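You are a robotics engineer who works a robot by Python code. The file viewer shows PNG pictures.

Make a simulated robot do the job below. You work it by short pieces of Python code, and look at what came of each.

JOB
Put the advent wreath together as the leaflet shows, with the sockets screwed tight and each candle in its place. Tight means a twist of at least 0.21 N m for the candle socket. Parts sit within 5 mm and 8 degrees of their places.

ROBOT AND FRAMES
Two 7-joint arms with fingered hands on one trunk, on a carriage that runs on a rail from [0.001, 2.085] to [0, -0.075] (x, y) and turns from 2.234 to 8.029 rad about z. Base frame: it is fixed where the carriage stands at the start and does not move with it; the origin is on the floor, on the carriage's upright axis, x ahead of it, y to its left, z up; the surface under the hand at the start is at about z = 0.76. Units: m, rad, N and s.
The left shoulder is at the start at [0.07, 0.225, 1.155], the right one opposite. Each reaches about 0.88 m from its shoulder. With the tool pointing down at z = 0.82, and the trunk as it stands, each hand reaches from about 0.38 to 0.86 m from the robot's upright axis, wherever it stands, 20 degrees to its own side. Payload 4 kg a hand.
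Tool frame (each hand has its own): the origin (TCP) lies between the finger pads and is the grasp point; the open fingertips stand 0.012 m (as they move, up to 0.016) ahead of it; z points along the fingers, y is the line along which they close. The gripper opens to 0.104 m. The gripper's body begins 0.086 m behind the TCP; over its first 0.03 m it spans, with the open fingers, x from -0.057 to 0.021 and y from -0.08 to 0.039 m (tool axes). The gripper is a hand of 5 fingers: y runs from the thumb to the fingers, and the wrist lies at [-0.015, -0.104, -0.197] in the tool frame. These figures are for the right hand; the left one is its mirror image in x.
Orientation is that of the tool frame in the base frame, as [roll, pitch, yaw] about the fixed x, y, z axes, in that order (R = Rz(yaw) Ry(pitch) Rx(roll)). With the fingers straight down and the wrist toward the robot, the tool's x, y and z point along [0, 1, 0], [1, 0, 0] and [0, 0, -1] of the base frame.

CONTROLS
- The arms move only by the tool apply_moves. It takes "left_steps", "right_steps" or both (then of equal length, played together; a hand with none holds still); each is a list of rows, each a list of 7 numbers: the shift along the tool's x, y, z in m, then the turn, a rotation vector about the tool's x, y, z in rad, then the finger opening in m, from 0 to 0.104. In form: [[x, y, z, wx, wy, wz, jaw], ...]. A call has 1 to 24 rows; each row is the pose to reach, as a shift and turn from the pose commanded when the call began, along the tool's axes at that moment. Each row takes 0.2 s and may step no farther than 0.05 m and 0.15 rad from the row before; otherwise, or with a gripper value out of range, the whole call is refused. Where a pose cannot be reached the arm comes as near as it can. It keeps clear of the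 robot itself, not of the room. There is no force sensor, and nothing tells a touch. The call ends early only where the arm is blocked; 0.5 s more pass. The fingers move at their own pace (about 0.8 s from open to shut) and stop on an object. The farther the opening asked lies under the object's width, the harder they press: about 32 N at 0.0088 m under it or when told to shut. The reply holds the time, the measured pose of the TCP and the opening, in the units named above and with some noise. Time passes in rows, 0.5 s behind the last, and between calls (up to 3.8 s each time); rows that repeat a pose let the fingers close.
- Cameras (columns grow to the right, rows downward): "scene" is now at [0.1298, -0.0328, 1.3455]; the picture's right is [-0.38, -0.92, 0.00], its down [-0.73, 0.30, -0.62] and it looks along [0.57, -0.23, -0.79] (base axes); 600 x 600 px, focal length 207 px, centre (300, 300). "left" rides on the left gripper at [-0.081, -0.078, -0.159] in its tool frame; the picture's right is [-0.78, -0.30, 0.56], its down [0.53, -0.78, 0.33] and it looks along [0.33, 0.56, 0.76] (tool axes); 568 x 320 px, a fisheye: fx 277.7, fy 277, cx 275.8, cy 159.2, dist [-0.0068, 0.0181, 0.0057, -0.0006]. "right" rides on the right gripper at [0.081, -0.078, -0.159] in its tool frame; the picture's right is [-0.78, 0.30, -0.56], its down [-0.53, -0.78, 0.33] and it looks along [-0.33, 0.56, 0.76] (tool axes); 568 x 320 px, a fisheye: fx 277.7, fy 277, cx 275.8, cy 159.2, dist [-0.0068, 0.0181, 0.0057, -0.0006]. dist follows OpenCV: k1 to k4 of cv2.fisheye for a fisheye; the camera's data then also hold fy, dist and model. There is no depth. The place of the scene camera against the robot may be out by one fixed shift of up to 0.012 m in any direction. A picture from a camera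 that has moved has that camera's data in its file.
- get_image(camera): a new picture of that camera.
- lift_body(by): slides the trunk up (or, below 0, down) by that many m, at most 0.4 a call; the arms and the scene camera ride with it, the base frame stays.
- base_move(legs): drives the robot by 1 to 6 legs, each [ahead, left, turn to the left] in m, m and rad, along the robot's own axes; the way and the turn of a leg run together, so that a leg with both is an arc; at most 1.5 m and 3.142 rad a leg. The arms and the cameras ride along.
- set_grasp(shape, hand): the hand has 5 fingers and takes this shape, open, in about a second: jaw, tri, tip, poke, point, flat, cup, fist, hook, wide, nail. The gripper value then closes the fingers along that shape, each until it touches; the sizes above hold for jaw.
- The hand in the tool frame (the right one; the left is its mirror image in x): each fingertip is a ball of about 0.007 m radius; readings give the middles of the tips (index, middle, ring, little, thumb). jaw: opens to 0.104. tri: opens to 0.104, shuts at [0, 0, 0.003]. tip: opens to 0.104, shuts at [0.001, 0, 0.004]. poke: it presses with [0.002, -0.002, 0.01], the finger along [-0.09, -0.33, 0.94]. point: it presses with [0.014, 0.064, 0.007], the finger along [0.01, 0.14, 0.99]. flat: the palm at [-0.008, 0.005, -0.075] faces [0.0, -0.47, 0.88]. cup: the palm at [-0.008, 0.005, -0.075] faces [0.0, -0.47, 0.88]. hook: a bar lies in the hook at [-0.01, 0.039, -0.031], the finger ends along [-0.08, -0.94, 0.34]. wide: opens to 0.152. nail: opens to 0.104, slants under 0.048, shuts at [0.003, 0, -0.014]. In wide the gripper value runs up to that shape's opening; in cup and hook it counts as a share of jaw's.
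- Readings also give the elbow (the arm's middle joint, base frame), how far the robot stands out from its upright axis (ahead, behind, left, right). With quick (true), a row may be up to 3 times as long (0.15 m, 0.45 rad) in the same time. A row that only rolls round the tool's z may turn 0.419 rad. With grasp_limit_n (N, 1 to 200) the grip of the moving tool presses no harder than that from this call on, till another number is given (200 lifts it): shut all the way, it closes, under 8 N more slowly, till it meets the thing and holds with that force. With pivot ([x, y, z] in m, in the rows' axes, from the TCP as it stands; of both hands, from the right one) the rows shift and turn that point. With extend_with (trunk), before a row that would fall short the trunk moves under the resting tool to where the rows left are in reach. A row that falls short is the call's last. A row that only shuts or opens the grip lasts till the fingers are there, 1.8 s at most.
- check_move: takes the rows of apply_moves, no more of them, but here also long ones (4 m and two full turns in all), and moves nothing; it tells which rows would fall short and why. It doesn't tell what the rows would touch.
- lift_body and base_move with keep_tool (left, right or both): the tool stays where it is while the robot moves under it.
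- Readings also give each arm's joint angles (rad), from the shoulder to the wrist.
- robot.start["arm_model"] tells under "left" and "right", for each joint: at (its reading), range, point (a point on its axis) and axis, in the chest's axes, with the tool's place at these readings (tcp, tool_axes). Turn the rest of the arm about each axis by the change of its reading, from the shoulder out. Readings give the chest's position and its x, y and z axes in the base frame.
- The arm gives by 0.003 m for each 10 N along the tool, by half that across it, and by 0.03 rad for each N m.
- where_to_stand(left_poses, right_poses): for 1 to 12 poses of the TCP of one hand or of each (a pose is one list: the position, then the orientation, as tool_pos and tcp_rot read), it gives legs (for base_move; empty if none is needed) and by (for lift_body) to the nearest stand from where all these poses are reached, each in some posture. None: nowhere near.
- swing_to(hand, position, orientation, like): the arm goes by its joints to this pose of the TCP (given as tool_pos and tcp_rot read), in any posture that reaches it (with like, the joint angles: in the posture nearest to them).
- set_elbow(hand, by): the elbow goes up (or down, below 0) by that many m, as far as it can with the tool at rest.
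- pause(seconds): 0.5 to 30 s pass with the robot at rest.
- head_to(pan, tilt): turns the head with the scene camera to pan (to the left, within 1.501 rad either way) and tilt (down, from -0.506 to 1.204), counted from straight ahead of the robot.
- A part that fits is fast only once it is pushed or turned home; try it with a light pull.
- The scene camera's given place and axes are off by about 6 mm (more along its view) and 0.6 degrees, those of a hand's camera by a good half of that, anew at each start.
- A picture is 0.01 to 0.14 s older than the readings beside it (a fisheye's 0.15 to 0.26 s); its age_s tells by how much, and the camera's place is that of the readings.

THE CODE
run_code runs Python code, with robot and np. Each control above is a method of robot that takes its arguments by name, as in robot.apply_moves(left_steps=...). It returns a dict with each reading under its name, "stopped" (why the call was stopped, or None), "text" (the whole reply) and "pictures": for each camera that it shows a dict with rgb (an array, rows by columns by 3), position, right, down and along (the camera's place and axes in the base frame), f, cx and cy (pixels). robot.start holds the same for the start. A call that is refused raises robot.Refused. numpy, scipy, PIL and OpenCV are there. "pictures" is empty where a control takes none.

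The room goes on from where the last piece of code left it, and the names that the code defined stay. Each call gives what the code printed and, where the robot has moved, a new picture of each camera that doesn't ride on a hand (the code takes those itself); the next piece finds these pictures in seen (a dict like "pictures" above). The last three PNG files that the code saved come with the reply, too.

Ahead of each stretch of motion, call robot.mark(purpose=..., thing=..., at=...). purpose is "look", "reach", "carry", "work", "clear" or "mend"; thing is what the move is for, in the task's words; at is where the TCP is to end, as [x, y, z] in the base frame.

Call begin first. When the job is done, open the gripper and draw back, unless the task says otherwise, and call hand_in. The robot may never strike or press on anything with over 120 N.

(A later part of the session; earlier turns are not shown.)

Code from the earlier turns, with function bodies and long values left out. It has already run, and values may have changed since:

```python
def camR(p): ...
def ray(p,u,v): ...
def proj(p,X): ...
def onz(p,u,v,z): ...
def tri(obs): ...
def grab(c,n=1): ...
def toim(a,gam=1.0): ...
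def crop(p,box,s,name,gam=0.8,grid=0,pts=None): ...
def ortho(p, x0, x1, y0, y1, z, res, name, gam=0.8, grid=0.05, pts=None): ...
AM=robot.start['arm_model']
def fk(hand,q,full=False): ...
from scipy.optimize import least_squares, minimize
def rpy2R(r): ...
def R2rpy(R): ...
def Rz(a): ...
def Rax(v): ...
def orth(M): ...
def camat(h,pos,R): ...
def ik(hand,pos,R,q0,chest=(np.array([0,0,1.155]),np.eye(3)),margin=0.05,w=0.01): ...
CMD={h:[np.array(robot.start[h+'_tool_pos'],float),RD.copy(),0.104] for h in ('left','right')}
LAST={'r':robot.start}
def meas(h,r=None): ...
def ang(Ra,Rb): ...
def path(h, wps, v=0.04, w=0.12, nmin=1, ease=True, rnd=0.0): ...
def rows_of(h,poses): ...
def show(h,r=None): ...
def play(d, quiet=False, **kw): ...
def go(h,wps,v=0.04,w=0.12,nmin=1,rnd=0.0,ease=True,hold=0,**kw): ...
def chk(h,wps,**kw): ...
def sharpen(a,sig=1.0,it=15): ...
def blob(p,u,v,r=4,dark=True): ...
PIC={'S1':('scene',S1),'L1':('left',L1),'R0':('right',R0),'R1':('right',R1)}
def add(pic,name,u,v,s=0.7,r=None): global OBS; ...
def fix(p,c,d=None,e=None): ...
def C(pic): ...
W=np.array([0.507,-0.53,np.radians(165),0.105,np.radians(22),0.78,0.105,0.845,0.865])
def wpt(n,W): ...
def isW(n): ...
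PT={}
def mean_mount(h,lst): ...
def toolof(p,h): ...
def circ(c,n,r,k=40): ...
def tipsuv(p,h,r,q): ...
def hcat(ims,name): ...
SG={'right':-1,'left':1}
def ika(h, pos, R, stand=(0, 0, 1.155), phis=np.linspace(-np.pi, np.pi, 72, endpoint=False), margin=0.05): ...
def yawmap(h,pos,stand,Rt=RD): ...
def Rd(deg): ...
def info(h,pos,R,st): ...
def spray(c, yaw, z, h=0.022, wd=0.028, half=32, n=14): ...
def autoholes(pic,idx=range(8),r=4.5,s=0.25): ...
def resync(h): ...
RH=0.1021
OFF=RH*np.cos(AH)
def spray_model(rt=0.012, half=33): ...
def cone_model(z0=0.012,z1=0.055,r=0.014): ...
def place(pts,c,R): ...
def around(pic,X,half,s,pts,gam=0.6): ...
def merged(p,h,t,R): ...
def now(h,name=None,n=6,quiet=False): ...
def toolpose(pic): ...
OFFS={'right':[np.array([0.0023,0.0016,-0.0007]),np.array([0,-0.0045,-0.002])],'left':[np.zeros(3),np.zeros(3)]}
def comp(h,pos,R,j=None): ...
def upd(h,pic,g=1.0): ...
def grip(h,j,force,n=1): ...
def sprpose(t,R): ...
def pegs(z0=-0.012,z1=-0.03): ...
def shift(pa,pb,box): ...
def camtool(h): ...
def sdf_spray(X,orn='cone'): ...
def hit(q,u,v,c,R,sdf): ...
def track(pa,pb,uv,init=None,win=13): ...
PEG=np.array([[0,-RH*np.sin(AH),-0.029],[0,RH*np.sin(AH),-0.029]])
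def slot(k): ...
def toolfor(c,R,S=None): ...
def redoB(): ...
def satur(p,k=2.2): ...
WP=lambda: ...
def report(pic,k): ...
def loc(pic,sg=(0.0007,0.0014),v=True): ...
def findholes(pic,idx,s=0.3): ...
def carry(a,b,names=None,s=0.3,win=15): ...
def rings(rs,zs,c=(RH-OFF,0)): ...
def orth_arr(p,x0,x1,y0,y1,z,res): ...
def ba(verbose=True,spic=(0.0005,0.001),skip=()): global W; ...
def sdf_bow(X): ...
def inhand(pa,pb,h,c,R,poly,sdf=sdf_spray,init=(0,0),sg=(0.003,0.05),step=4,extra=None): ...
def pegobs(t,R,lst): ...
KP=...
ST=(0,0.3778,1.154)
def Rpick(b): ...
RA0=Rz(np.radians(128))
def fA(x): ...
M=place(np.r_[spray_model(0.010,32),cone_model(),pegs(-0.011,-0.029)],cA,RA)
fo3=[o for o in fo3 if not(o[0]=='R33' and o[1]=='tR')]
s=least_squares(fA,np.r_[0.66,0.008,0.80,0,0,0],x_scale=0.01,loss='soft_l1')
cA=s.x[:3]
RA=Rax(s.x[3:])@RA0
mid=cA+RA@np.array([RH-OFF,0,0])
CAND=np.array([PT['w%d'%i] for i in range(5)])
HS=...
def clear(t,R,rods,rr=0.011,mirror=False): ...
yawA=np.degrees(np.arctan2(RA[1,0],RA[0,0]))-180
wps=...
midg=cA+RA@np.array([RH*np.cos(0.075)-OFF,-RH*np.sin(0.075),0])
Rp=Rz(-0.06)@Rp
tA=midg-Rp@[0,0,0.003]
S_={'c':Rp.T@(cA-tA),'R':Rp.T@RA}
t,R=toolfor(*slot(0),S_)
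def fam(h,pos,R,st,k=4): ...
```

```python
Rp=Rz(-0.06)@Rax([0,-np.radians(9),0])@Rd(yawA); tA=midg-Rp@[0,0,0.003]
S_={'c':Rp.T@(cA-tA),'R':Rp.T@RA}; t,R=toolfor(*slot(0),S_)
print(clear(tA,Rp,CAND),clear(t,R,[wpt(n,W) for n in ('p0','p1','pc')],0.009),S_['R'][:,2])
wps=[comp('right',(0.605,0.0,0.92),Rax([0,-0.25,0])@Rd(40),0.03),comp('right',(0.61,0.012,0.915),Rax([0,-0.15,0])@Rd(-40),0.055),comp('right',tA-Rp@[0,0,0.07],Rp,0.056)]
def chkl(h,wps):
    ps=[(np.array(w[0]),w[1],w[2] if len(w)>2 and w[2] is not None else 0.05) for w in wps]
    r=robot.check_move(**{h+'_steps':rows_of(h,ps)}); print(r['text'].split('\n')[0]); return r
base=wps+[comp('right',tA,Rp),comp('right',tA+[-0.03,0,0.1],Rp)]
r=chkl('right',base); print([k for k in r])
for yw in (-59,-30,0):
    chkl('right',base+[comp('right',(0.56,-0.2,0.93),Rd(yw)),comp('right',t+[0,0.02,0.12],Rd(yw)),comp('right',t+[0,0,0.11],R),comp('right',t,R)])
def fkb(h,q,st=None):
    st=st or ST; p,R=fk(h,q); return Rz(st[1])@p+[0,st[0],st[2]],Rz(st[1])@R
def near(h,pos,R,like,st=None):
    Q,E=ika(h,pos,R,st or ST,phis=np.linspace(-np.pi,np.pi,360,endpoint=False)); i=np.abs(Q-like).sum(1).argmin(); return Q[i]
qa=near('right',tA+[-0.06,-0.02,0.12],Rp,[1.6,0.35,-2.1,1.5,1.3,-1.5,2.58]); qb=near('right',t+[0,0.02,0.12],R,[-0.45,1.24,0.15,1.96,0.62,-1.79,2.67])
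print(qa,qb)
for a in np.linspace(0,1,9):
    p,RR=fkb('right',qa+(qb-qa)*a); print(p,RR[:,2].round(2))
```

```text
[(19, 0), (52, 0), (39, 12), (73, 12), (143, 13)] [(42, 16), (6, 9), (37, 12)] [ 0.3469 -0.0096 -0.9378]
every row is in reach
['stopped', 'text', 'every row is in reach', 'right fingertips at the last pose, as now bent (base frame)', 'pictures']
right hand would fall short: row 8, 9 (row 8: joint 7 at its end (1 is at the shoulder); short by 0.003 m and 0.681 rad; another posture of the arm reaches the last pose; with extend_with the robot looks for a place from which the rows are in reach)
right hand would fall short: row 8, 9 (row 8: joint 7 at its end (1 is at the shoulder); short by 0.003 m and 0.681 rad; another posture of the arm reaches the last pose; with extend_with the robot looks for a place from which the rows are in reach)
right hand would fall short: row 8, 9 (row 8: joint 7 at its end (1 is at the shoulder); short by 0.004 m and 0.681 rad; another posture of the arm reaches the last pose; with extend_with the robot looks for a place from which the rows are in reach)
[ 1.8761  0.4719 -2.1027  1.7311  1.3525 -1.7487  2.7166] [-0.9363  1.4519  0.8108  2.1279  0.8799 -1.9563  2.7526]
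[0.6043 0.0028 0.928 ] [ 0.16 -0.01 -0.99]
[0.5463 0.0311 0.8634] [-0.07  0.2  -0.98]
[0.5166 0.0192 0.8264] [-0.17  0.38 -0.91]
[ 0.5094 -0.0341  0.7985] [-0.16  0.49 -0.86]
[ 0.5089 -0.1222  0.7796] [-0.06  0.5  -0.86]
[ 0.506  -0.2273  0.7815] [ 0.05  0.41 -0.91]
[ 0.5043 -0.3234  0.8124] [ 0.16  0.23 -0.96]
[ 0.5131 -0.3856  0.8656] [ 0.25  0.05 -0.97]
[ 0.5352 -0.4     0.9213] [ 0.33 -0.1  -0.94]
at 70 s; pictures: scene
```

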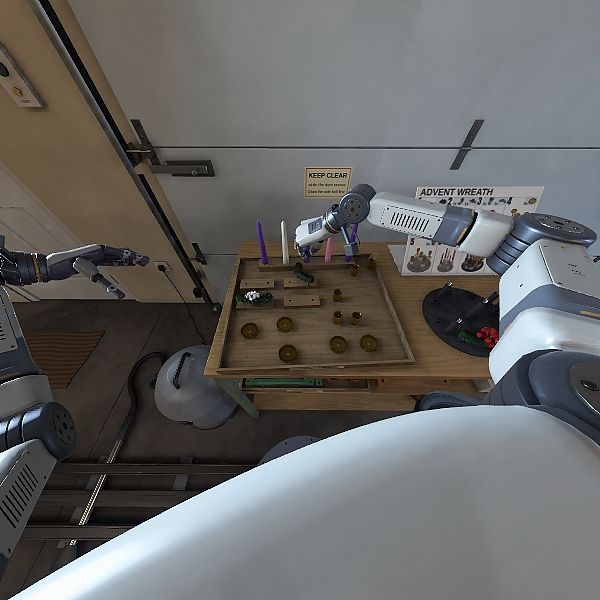

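```python
def natural(h,pos,R,st,ez=1.15,flip=False):
    Q,E=ika(h,pos,R,st,phis=np.linspace(-np.pi,np.pi,120,endpoint=False),margin=-0.6)
    if len(Q)==0: return None
    S=Rz(st[1])@[0.07,0.225*SG[h],0]+[0,st[0],st[2]]; Wr=pos+R@[-0.015*-SG[h],-0.104,-0.197]
    side=np.cross(Wr-S,E-S)[:,2]*SG[h]>0
    m=side&((Q[:,5]>0) if flip else (Q[:,5]<0))
    if not m.any(): return None
    Q=Q[m];E=E[m]; return Q[np.abs(E[:,2]-ez).argmin()]
def conegap(S_):
    ax=place(np.array([[RH-OFF,0,z] for z in np.linspace(0.02,0.042,5)]),S_['c'],S_['R'])
    F=np.array([[-0.025,0.018,-0.04,0.008],[-0.025,0.005,-0.046,0.008],[-0.025,-0.007,-0.055,0.007],[0,-0.032,-0.02,0.011],[0,-0.036,-0.04,0.014],[0.008,0.033,-0.012,0.008],[-0.009,0.033,-0.012,0.008]])
    return round((np.linalg.norm(ax[:,None]-F[None,:,:3],axis=2)-F[:,3]-0.012).min()*1000)
res=[]
for flip in (0,1):
  for off in (-0.006,0,0.006):
    for ax_ in range(-24,25,6):
      for ay in range(-24,25,4):
        a=off/RH*(1 if flip else -1); m_=cA+RA@np.array([RH*np.cos(a)-OFF,RH*np.sin(a),0])
        Rq=RA@Rz(a)@Rd(0 if flip else 180)@Rax([np.radians(ax_),0,0])@Rax([0,np.radians(ay),0]); tq=m_-Rq@[0,0,0.003]
        S_={'c':Rq.T@(cA-tq),'R':Rq.T@RA}; t,R=toolfor(*slot(0),S_)
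        c1_=min(c[0] for c in clear(tq,Rq,CAND)); c2_=min(c[0] for c in clear(t,R,[wpt(n,W) for n in ('p0','p1','pc')],0.009)); c3=conegap(S_)
        res.append((min(c1_*0.7,c2_,c3+8)-0.08*(abs(ax_)+abs(ay)),flip,off,ax_,ay,c1_,c2_,c3,tq,Rq,t,R))
for flip in (0,1):
    rr=sorted([r_ for r_ in res if r_[1]==flip],key=lambda r_:-r_[0])[:5]
    for r_ in rr:
        print(np.round(r_[0],1),r_[1:8])
    r_=rr[0]
    for st in [(0,0.378,1.154),(0.1,0.378,1.154),(0.18,0.378,1.154),(0.25,0.378,1.154),(0.18,0.1,1.154)]:
        print('   ',st,'pick',natural('right',r_[8],r_[9],st),'place',natural('right',r_[10],r_[11],st),natural('right',r_[10]+[0,0,0.11],r_[11],st,1.2))
```

```text
16.4 (0, 0, -12, 8, 27, 18, 10)
15.8 (0, -0.006, -12, 0, 24, 20, 9)
15.8 (0, 0.006, -12, 16, 33, 18, 10)
14.9 (0, 0.006, -12, 12, 24, 21, 9)
14.7 (0, -0.006, -12, 4, 30, 16, 9)
    (0, 0.378, 1.154) pick [ 1.5861  0.1718 -2.2435  1.1663  1.2782 -1.6977  2.3977] place [ 1.7066  1.3884 -2.3208  1.866   0.9608 -1.737   2.8455] [ 2.7246  1.3872 -3.0849  2.0013  1.0866 -1.8908  2.7177]
    (0.1, 0.378, 1.154) pick [ 1.5944  0.4753 -2.1892  1.4485  1.0977 -1.7185  2.4264] place [ 0.7215  1.5858 -1.3126  1.7407  0.8246 -1.6021  2.6001] [ 0.5221  1.7704 -0.9093  1.8729  0.9586 -1.7229  2.4719]
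    (0.18, 0.378, 1.154) pick [ 1.6149  0.6907 -2.2091  1.5934  0.9821 -1.6863  2.3991] place [ 1.1205  1.6526 -1.744   1.5749  0.8141 -1.4207  2.4518] [ 0.8386  1.815  -1.2403  1.7064  0.9005 -1.5697  2.2884]
    (0.25, 0.378, 1.154) pick [ 1.6202  0.8798 -2.2129  1.6703  0.8661 -1.6452  2.3334] place [-1.6964  1.4637  1.0789  1.3771  0.8117 -1.2759  2.2938] [ 0.9578  1.8254 -1.3725  1.5126  0.8856 -1.4244  2.1332]
    (0.18, 0.1, 1.154) pick [ 1.5972  0.2479 -2.2238  1.297   1.0676 -1.5874  2.2745] place [ 1.6409  1.1854 -2.2607  1.4436  0.91   -1.4406  2.4617] [ 2.0944  1.2521 -2.4742  1.5771  0.9667 -1.6011  2.3149]
8.6 (1, 0.006, 18, -24, 47, 19, 4)
8.3 (1, 0.006, 18, -16, 31, 28, 3)
8.0 (1, 0.006, 18, -20, 39, 23, 3)
7.8 (1, -0.006, 12, -16, 16, 34, 2)
7.8 (1, 0, 12, -16, 18, 30, 2)
    (0, 0.378, 1.154) pick [ 1.5946  0.6534 -1.9973  1.3222  1.9624 -0.9595 -1.4323] place [-1.6339  1.2107  1.1623  1.873   1.6719 -0.6539 -1.3908] [ 1.2713  2.0295 -1.5026  1.9645  1.8157 -0.8715 -1.3678]
    (0.1, 0.378, 1.154) pick [ 1.5726  0.9033 -1.947   1.4348  1.9118 -1.0111 -1.5517] place [-1.5796  1.1727  1.1397  1.5865  1.9883 -0.7685 -1.8432] [ 1.224   2.0552 -1.5174  1.6758  2.0752 -0.9302 -1.7688]
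    (0.18, 0.378, 1.154) pick [ 1.6204  1.0608 -2.0171  1.4551  1.9625 -1.0269 -1.7139] place [-1.6431  1.2351  1.1377  1.2811  2.2786 -0.8613 -2.1838] [ 1.1675  2.0079 -1.5255  1.3765  2.2636 -1.0245 -2.0582]
    (0.25, 0.378, 1.154) pick [ 1.5915  1.1898 -1.9744  1.4233  1.9695 -1.0899 -1.8631] place [-1.6932  1.3658  1.0419  0.9096  2.5915 -0.9991 -2.4853] [ 1.0802  1.9061 -1.5242  1.0286  2.4346 -1.1512 -2.3058]
    (0.18, 0.1, 1.154) pick [ 1.6007  0.5731 -2.0426  1.1579  2.1215 -1.0552 -1.8356] place [ 1.6208  1.4967 -2.098   1.2394  2.2346 -0.8379 -2.066 ] [ 3.0642  1.4025  2.8849  1.3364  2.2523 -0.9831 -1.9586]
at 70 s; pictures: none, as the robot has not moved
```

```python
for st in [(0.12,0.378,1.154),(0.15,0.378,1.154)]:
    print(st,'berry183',natural('right',np.array([0.545,0.172,0.803]),Rd(183),st),natural('right',np.array([0.545,0.172,0.803]),Rd(183),st,flip=True),'back',natural('right',np.array([0.604,-0.542,0.803]),Rd(-14),st),natural('right',np.array([0.604,-0.542,0.93]),Rd(-14),st))
Rp=RA@Rd(180)@Rax([np.radians(-12),0,0])@Rax([0,np.radians(8),0]); tA=mid-Rp@[0,0,0.0042]
robot.mark(purpose='mend',thing='second cone spray',at=tA.tolist())
dy=0.14
r=robot.base_move(legs=[[dy*np.sin(0.3778),dy*np.cos(0.3778),0]],keep_tool='both'); LAST['r']=r
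print(r['stopped'],r['robot x, y, heading'],r['chest position'],r['chest axes']); show('right'); show('left')
ST=(r['chest position'][1],np.arctan2(r['chest axes'][0][1],r['chest axes'][0][0]),r['chest position'][2]); print(ST)
```

```text
(0.12, 0.378, 1.154) berry183 [ 1.5868  0.3658 -2.1502  1.1069  2.3951 -1.48   -2.3155] [ 1.5868  0.3658 -2.1502  1.1069 -0.7465  1.48    0.826 ] back [-1.7381  1.4607  1.0834  0.953   2.3165 -0.4498 -0.4631] [-1.5397  1.3113  1.4632  1.0873  1.6961 -0.8585 -0.1601]
(0.15, 0.378, 1.154) berry183 [ 1.5939  0.4513 -2.14    1.1843  2.3526 -1.475  -2.3177] [ 1.5939  0.4513 -2.14    1.1843 -0.789   1.475   0.8239] back [ 0.0167  1.6039 -0.8986  0.7543  2.8522 -0.5011 -0.8246] [-1.5927  1.3662  1.48    0.915   1.8336 -0.862  -0.3191]
None [-0.0015, 0.1376, 0.38] [0.0003, 0.1404, 1.1567] [[0.9296, 0.3687, 0.0002], [-0.3687, 0.9296, 0.0], [-0.0002, -0.0001, 1.0]]
right t 73.7 pos [ 0.6506 -0.0058  0.907 ] err mm [1.5 1.4 1.3] rot err [-0.002 -0.001 -0.001] gap 0.0 q [1.171, 1.351, -1.283, 1.735, 1.84, -0.827, -1.148] stopped None
left t 73.7 pos [0.4991 0.4384 0.9606] err mm [-1.9 -0.2  0.6] rot err [-0.    -0.002  0.002] gap 0.1038 q [0.609, 0.25, -0.087, 1.653, 1.154, -1.548, 0.239] stopped None
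(0.1404, np.float64(0.37759109588486406), 1.1567)
at 74 s; pictures: scene
```

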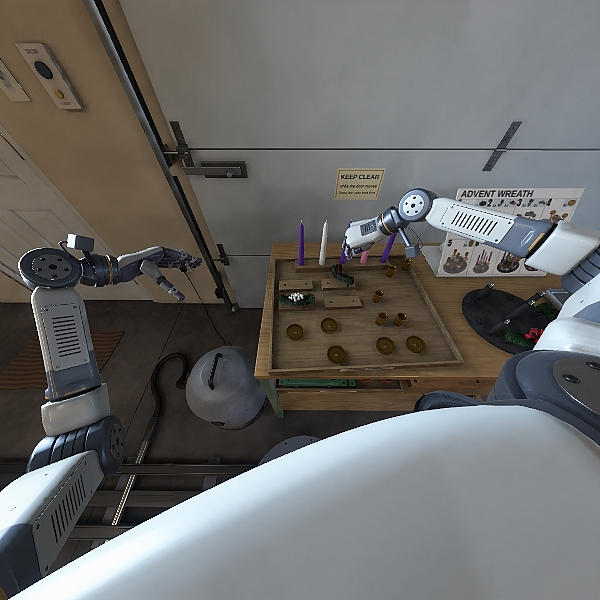

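```python
OFFS['right']=[np.array([0.0012,0.0015,0.0008]),np.array([-0.001,-0.002,-0.002])]
S_={'c':Rp.T@(cA-tA),'R':Rp.T@RA}; t,R=toolfor(*slot(0),S_)
pre=tA+RA[:,2]*0.072
wps=[comp('right',(0.615,0.005,0.915),Rax([0,-0.27,0])@Rd(45),0.03),comp('right',(0.62,0.02,0.91),Rax([0,-0.15,0])@Rd(-35),0.055),comp('right',pre+[-0.01,0,0.005],Rp,0.056)]
ps=path('right',wps,rnd=1.5); print('min clearance',min(min(c[0] for c in clear(p_,R_,CAND)) for p_,R_,j in ps),clear(pre,Rp,CAND),len(ps))
chkl('right',wps+[comp('right',tA,Rp),comp('right',tA+[-0.03,0,0.1],Rp),comp('right',t+[0,0.05,0.12],R),comp('right',t+[0,0,0.11],R),comp('right',t,R)])
```

```text
min clearance 40 [(33, 0), (44, 6), (29, 12), (86, 12), (158, 13)] 25
right hand would fall short: row 6, 7, 8 (row 6: joint 6, 7 at its end (1 is at the shoulder); short by 0.079 m and 1.082 rad; another posture of the arm reaches the last pose; with extend_with the robot looks for a place from which the rows are in reach)
at 74 s; pictures: scene
```

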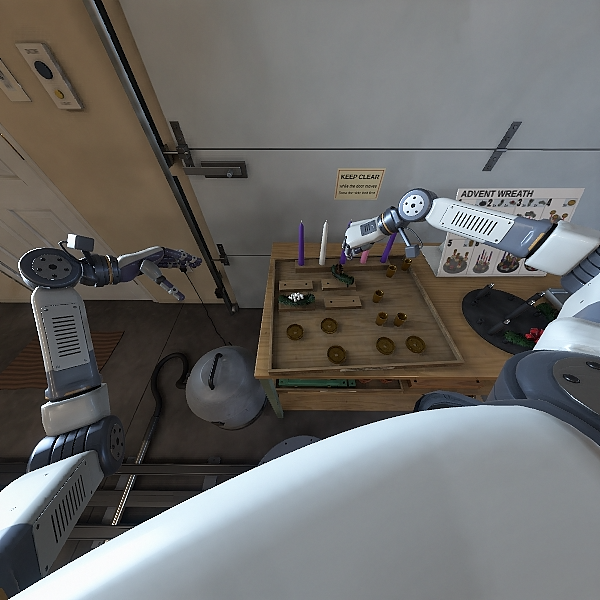

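```python
base=wps+[comp('right',tA,Rp),comp('right',tA+[-0.02,0,0.1],Rp)]
def rot_to(R,deg): return Rz(np.radians(deg))@R
for d1,d2,xm in [(45,25,0.62),(60,45,0.62),(75,60,0.6),(45,45,0.65)]:
    print(d1,d2,xm,end=' ')
    chkl('right',base+[comp('right',(xm,-0.2,0.925),rot_to(R,d1)),comp('right',t+[0.0,0.0,0.115],rot_to(R,d2)),comp('right',t+[0,0,0.10],R),comp('right',t,R)])
for y in (0,-0.1,-0.2,-0.3,-0.4):
    print(y,[natural('right',np.array([0.62 if y>-0.35 else 0.53,y,0.92]),rot_to(R,d),ST,1.22).round(2)[4:].tolist() for d in (45,20,0)])
```

```text
45 25 0.62 every row is in reach
60 45 0.62 every row is in reach
75 60 0.6 right hand would fall short: row 8, 9 (row 8: joint 6, 7 at its end (1 is at the shoulder); short by 0.006 m and 1.763 rad; another posture of the arm reaches the last pose; with extend_with the robot looks for a place from which the rows are in reach)
45 45 0.65 every row is in reach
0 [[1.02, -1.75, 2.58], [1.33, -1.89, 2.83], [1.58, -1.94, 3.0]]
-0.1 [[0.85, -1.68, 2.41], [1.15, -1.87, 2.7], [1.41, -1.93, 2.9]]
-0.2 [[0.74, -1.49, 2.23], [1.01, -1.76, 2.52], [1.26, -1.86, 2.73]]
-0.3 [[0.7, -1.26, 2.04], [0.91, -1.59, 2.33], [1.14, -1.74, 2.54]]
-0.4 [[0.62, -1.04, 1.87], [0.78, -1.43, 2.22], [0.96, -1.67, 2.42]]
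at 74 s; pictures: scene
```

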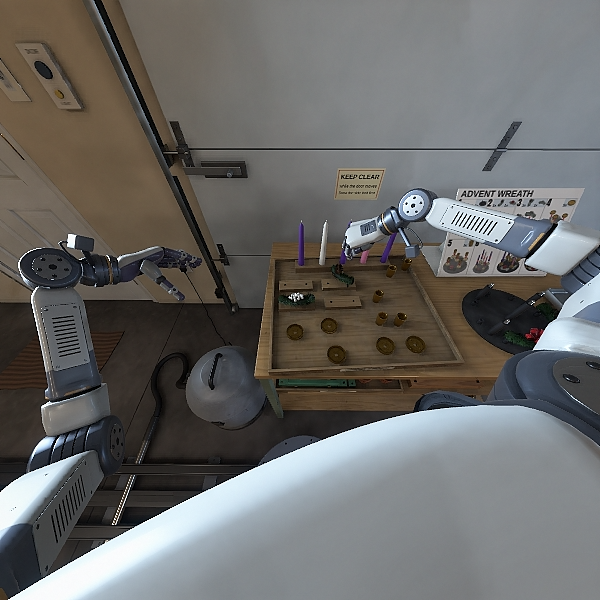

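```python
go('right',wps,w=0.135,rnd=1.5,hold=1,grasp_limit_n=25)
now('right','R34'); now('left','L9',quiet=True)
M=place(np.r_[spray_model(0.010,32),cone_model(),pegs(-0.011,-0.029)],cA,RA)
crop(PIC['R34'][1],(80,40,400,320),5,'a.png',grid=20,gam=0.6,pts=proj(C('R34'),np.r_[M,list(PT.values())]))
crop(PIC['L9'][1],(330,0,520,160),7,'b.png',grid=20,gam=0.7)
```

```text
right t 78.8 pos [0.6594 0.0334 0.8863] err mm [1.8 1.8 1.3] rot err [-0.004 -0.002 -0.005] gap 0.0548 q [1.47, 0.686, -1.751, 1.595, 0.834, -2.012, 2.206] stopped None
right R34 tool [0.6584 0.0329 0.8863] err mm [0.7 1.3 1.3] rot [-0.004  -0.0015 -0.0054]
at 79 s; pictures: scene, a.png, b.png
```

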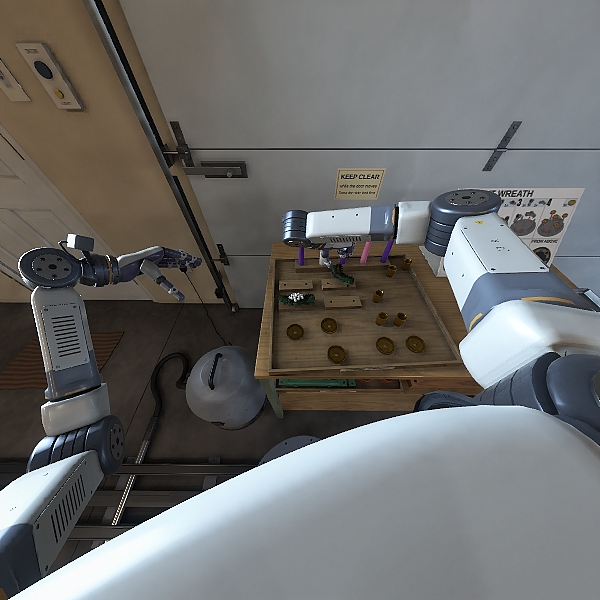

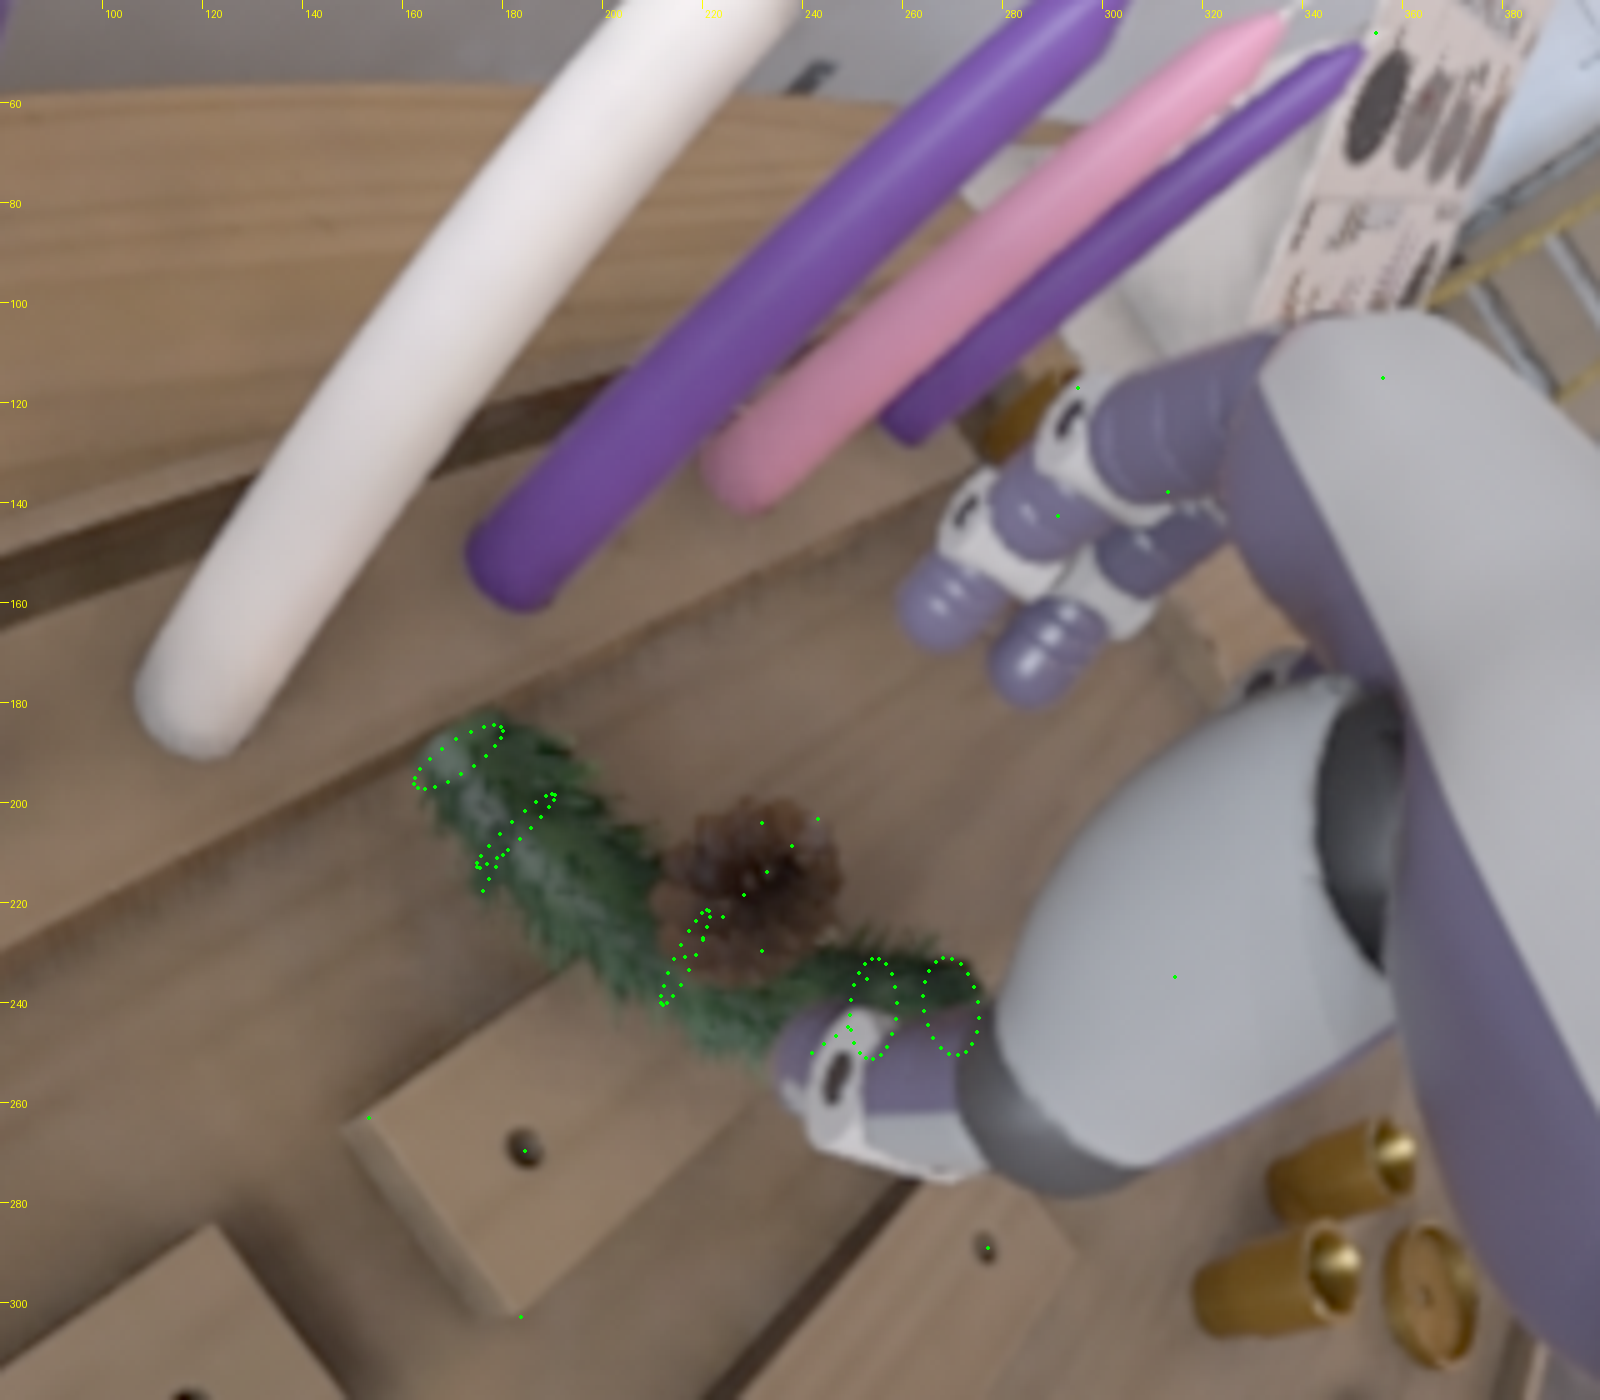

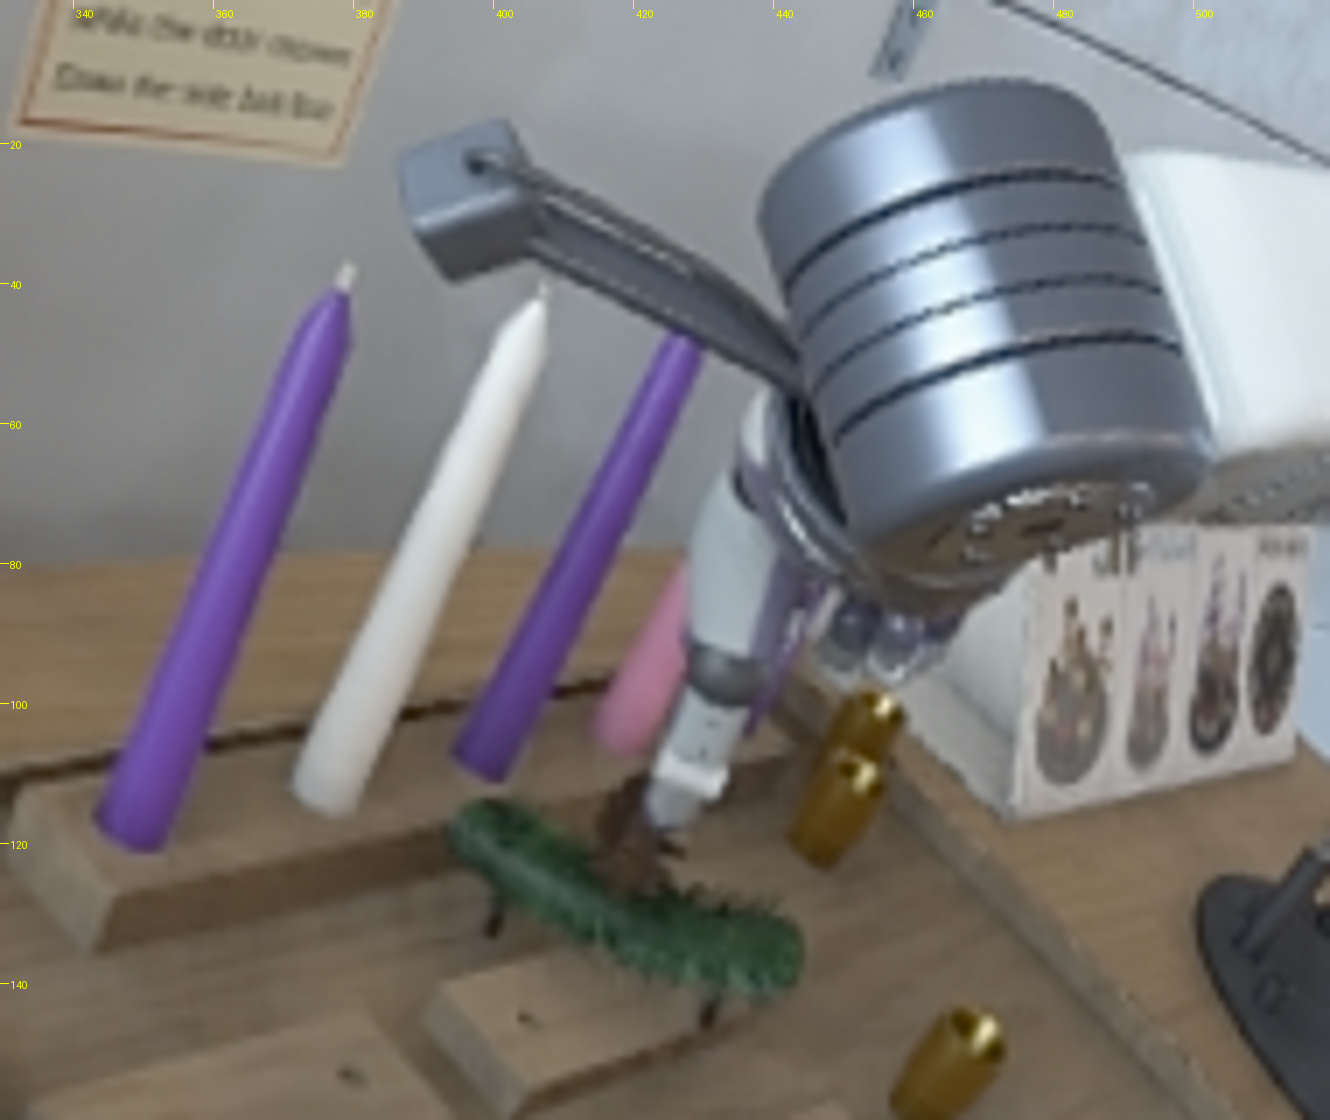

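```python
add('R34','bA0',184.3,269,0.25,r=5.5); add('R34','bB1',276.7,289,0.3,r=4); add('R34','kA3',183.3,302.8,0.7); add('R34','kA0',153,262.5,0.7); loc('R34'); upd('right','R34')
wps=[comp('right',tA+RA[:,2]*0.05,Rp,0.056),comp('right',tA,Rp,0.052)]
chk('right',wps,v=0.016)
go('right',wps,v=0.016,hold=1)
now('right','R35'); now('left','L10',quiet=True)
hcat([crop(PIC['R35'][1],(140,100,340,300),5,None,grid=20,gam=0.6,pts=proj(C('R35'),np.r_[M,list(PT.values())])),crop(PIC['L10'][1],(350,25,475,150),8,None,grid=20,gam=0.7)],'a.png')
```

```text
R34 PD [ 0.2 -0.1  0.1  0.7 -0.  -0.7] res [[-0.0, 0.1], [0.0, -0.5], [0.1, 0.3], [-0.2, 0.8]]
offs [0.8 1.  1.5] [-0.0044 -0.0013 -0.0045]
every row is in reach
right fingertips at the last pose, as now bent (base frame): [[0.684, -0.002, 0.816], [0.669, -0.013, 0.817], [0.629, 0.029, 0.864], [0.619, 0.026, 0.871], [0.639, 0.049, 0.798]]
right t 80.8 pos [0.6591 0.0217 0.8102] err mm [2.2 2.2 0.8] rot err [-0.    -0.    -0.003] gap 0.0533 q [1.431, 0.651, -1.927, 1.52, 0.859, -1.831, 2.323] stopped None
right R35 tool [0.6584 0.0222 0.8101] err mm [1.5 2.7 0.8] rot [ 0.0005  0.0001 -0.0038]
at 81 s; pictures: scene, a.png
```

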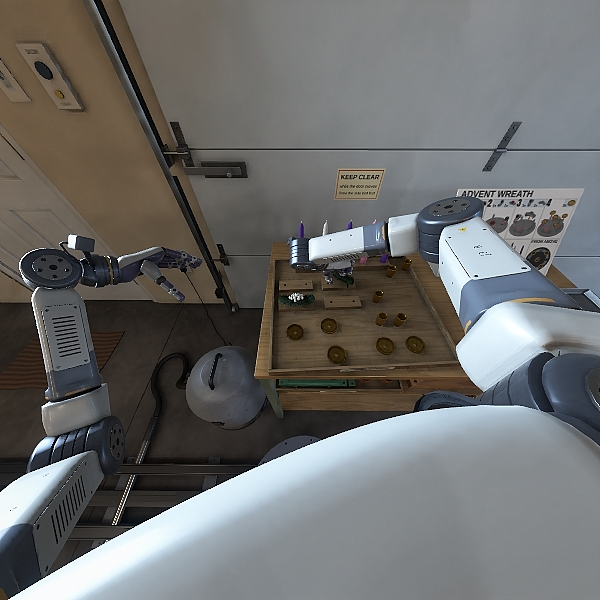

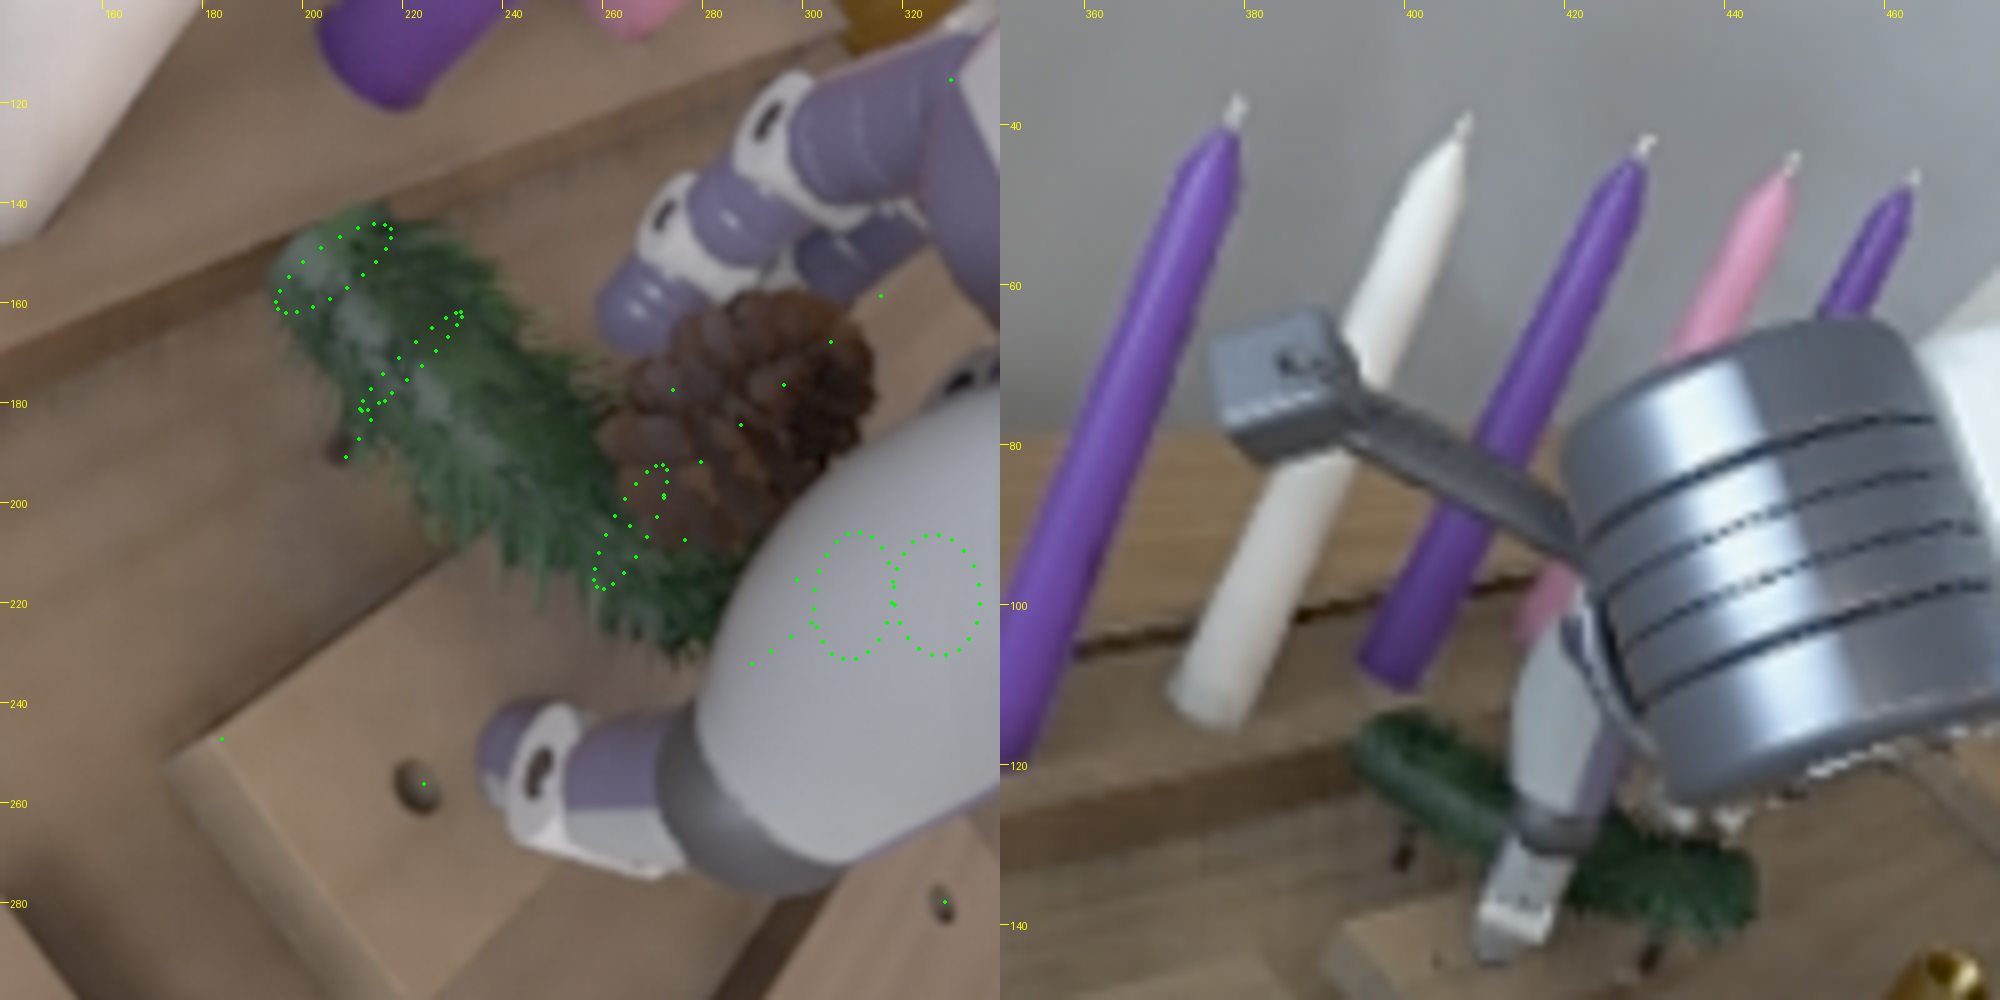

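```python
add('R35','bA0',222.8,256.7,0.25,r=7); add('R35','bB1',328,280.3,0.4,r=4.5); add('R35','kA0',182.3,246.5,0.7); loc('R35')
grip('right',0.0,22,n=3)
now('right','R36')
hcat([crop(PIC[k][1],(170,110,350,290),5,None,grid=20,gam=0.6,pts=proj(C('R35'),M)) for k in ('R35','R36')],'a.png')
```

```text
R35 PD [ 1.  -0.6  1.2  0.9  0.2 -0. ] res [[0.3, -0.3], [-0.5, -0.0], [-0.6, 2.3]]
right t 82.5 pos [0.6583 0.0224 0.811 ] err mm [1.4 2.9 1.6] rot err [ 0.001 -0.    -0.003] gap 0.0283 q [1.433, 0.651, -1.927, 1.522, 0.86, -1.833, 2.323] stopped None
[[0.0086, 0.0217, 0.0035], [-0.0079, 0.0199, 0.0038], [-0.025, -0.0068, -0.0598], [-0.0359, -0.0086, -0.0658], [-0.0002, -0.0262, 0.0035]]
right R36 tool [0.6578 0.0221 0.8114] err mm [0.9 2.6 2. ] rot [ 0.0015 -0.0015 -0.0043]
at 82 s; pictures: scene, a.png
```

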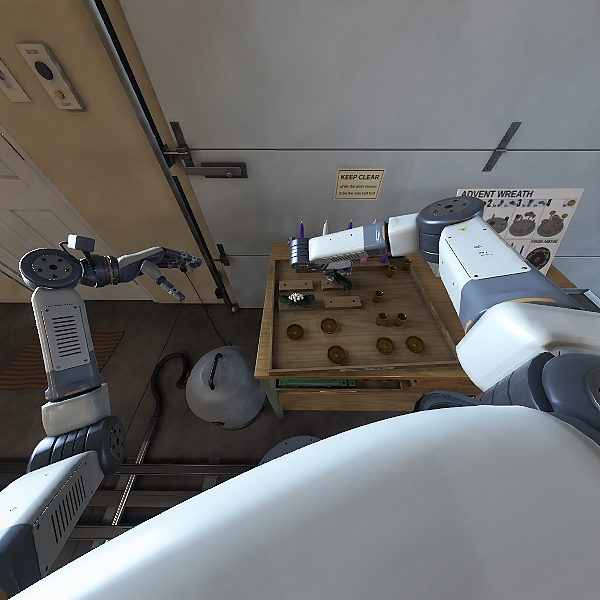

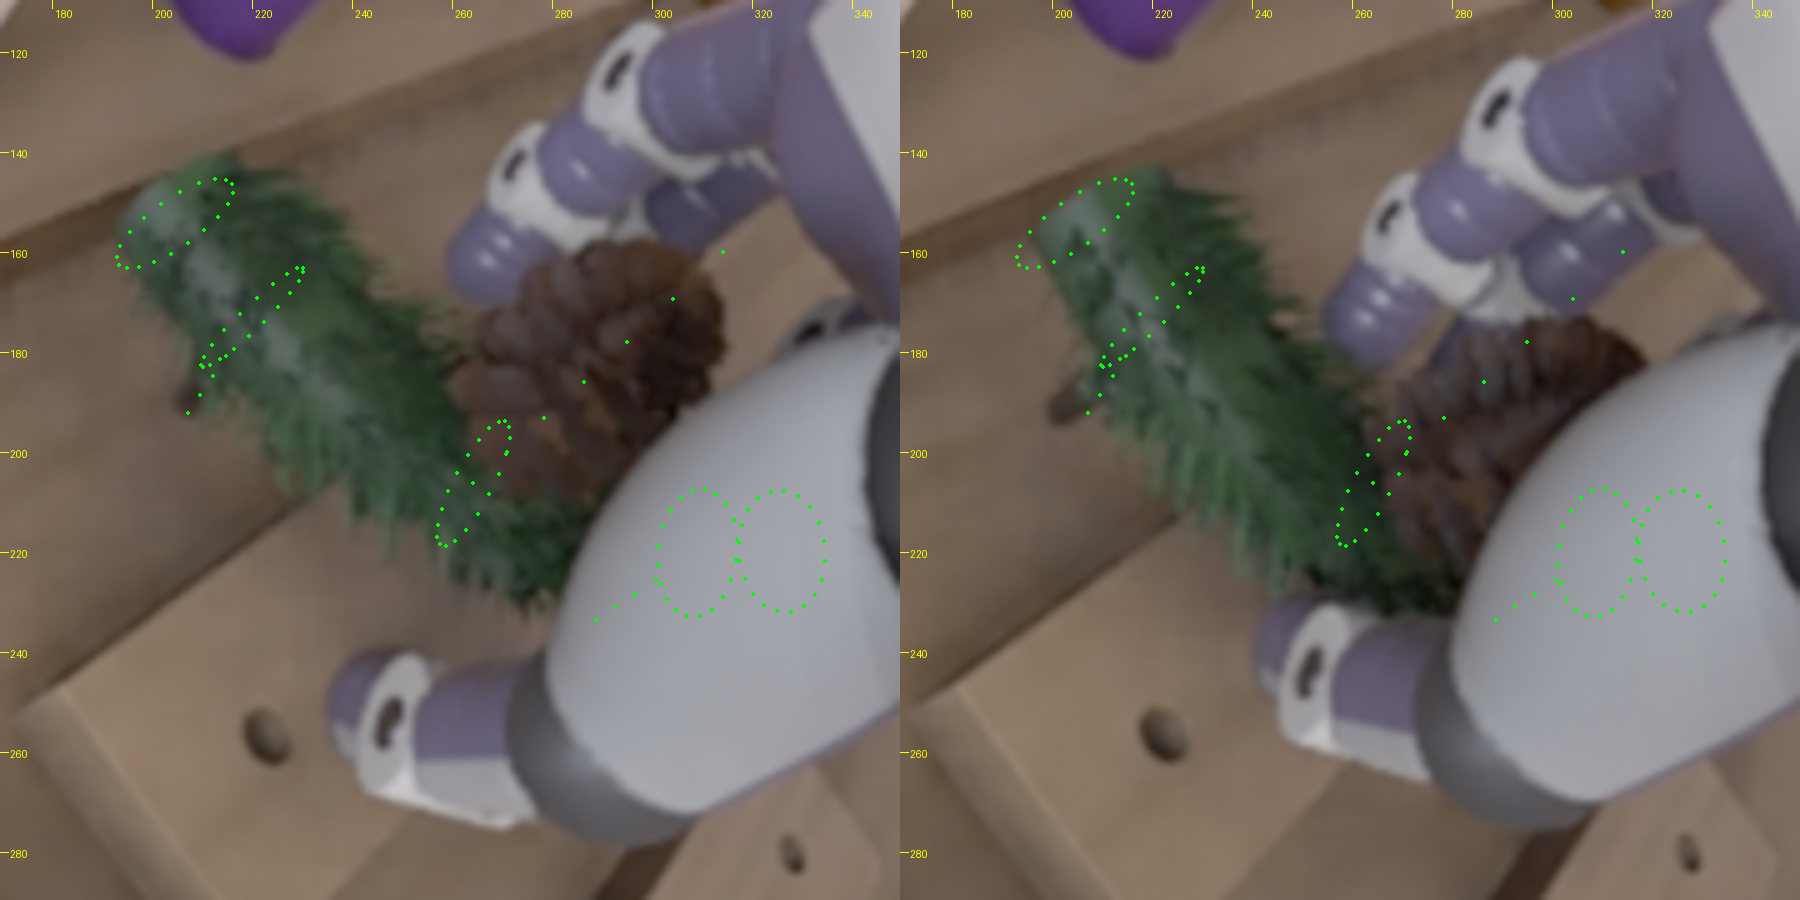

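```python
robot.mark(purpose='carry',thing='second cone spray',at=[0.529,-0.418,0.803])
p0=CMD['right'][0].copy()
go('right',[(p0+[-0.003,0,0.025],None,None),(p0+[-0.022,-0.005,0.075],Rz(0.10)@CMD['right'][1],None)],v=0.016,rnd=0.7,hold=1)
print(LAST['r']['right_fingertips'])
now('right','R37',n=12); now('left','L11',n=12,quiet=True); PIC['S12']=('scene',grab('scene',12))
t,R=toolpose('R37')
crop(PIC['R37'][1],(160,110,350,300),8,'a.png',grid=10,gam=0.55,pts=proj(C('R37'),list(PT.values())))
hcat([around('L11',t-[0,0,0.02],40,12,list(PT.values())),around('S12',t-[0,0,0.02],30,16,list(PT.values()))],'b.png')
```

```text
right t 84.4 pos [0.6362 0.0161 0.8861] err mm [1.3 1.6 1.7] rot err [-0.002  0.001 -0.004] gap 0.0279 q [1.609, 0.757, -1.962, 1.775, 0.901, -1.904, 2.281] stopped None
[[0.0093, 0.0208, 0.0041], [-0.0079, 0.0199, 0.0038], [-0.0252, -0.0047, -0.0661], [-0.0373, -0.0047, -0.0708], [-0.0008, -0.0265, 0.003]]
right R37 tool [0.6362 0.0164 0.8864] err mm [1.3 1.9 2. ] rot [-0.0014 -0.0001 -0.0037]
at 84 s; pictures: scene, a.png, b.png
```

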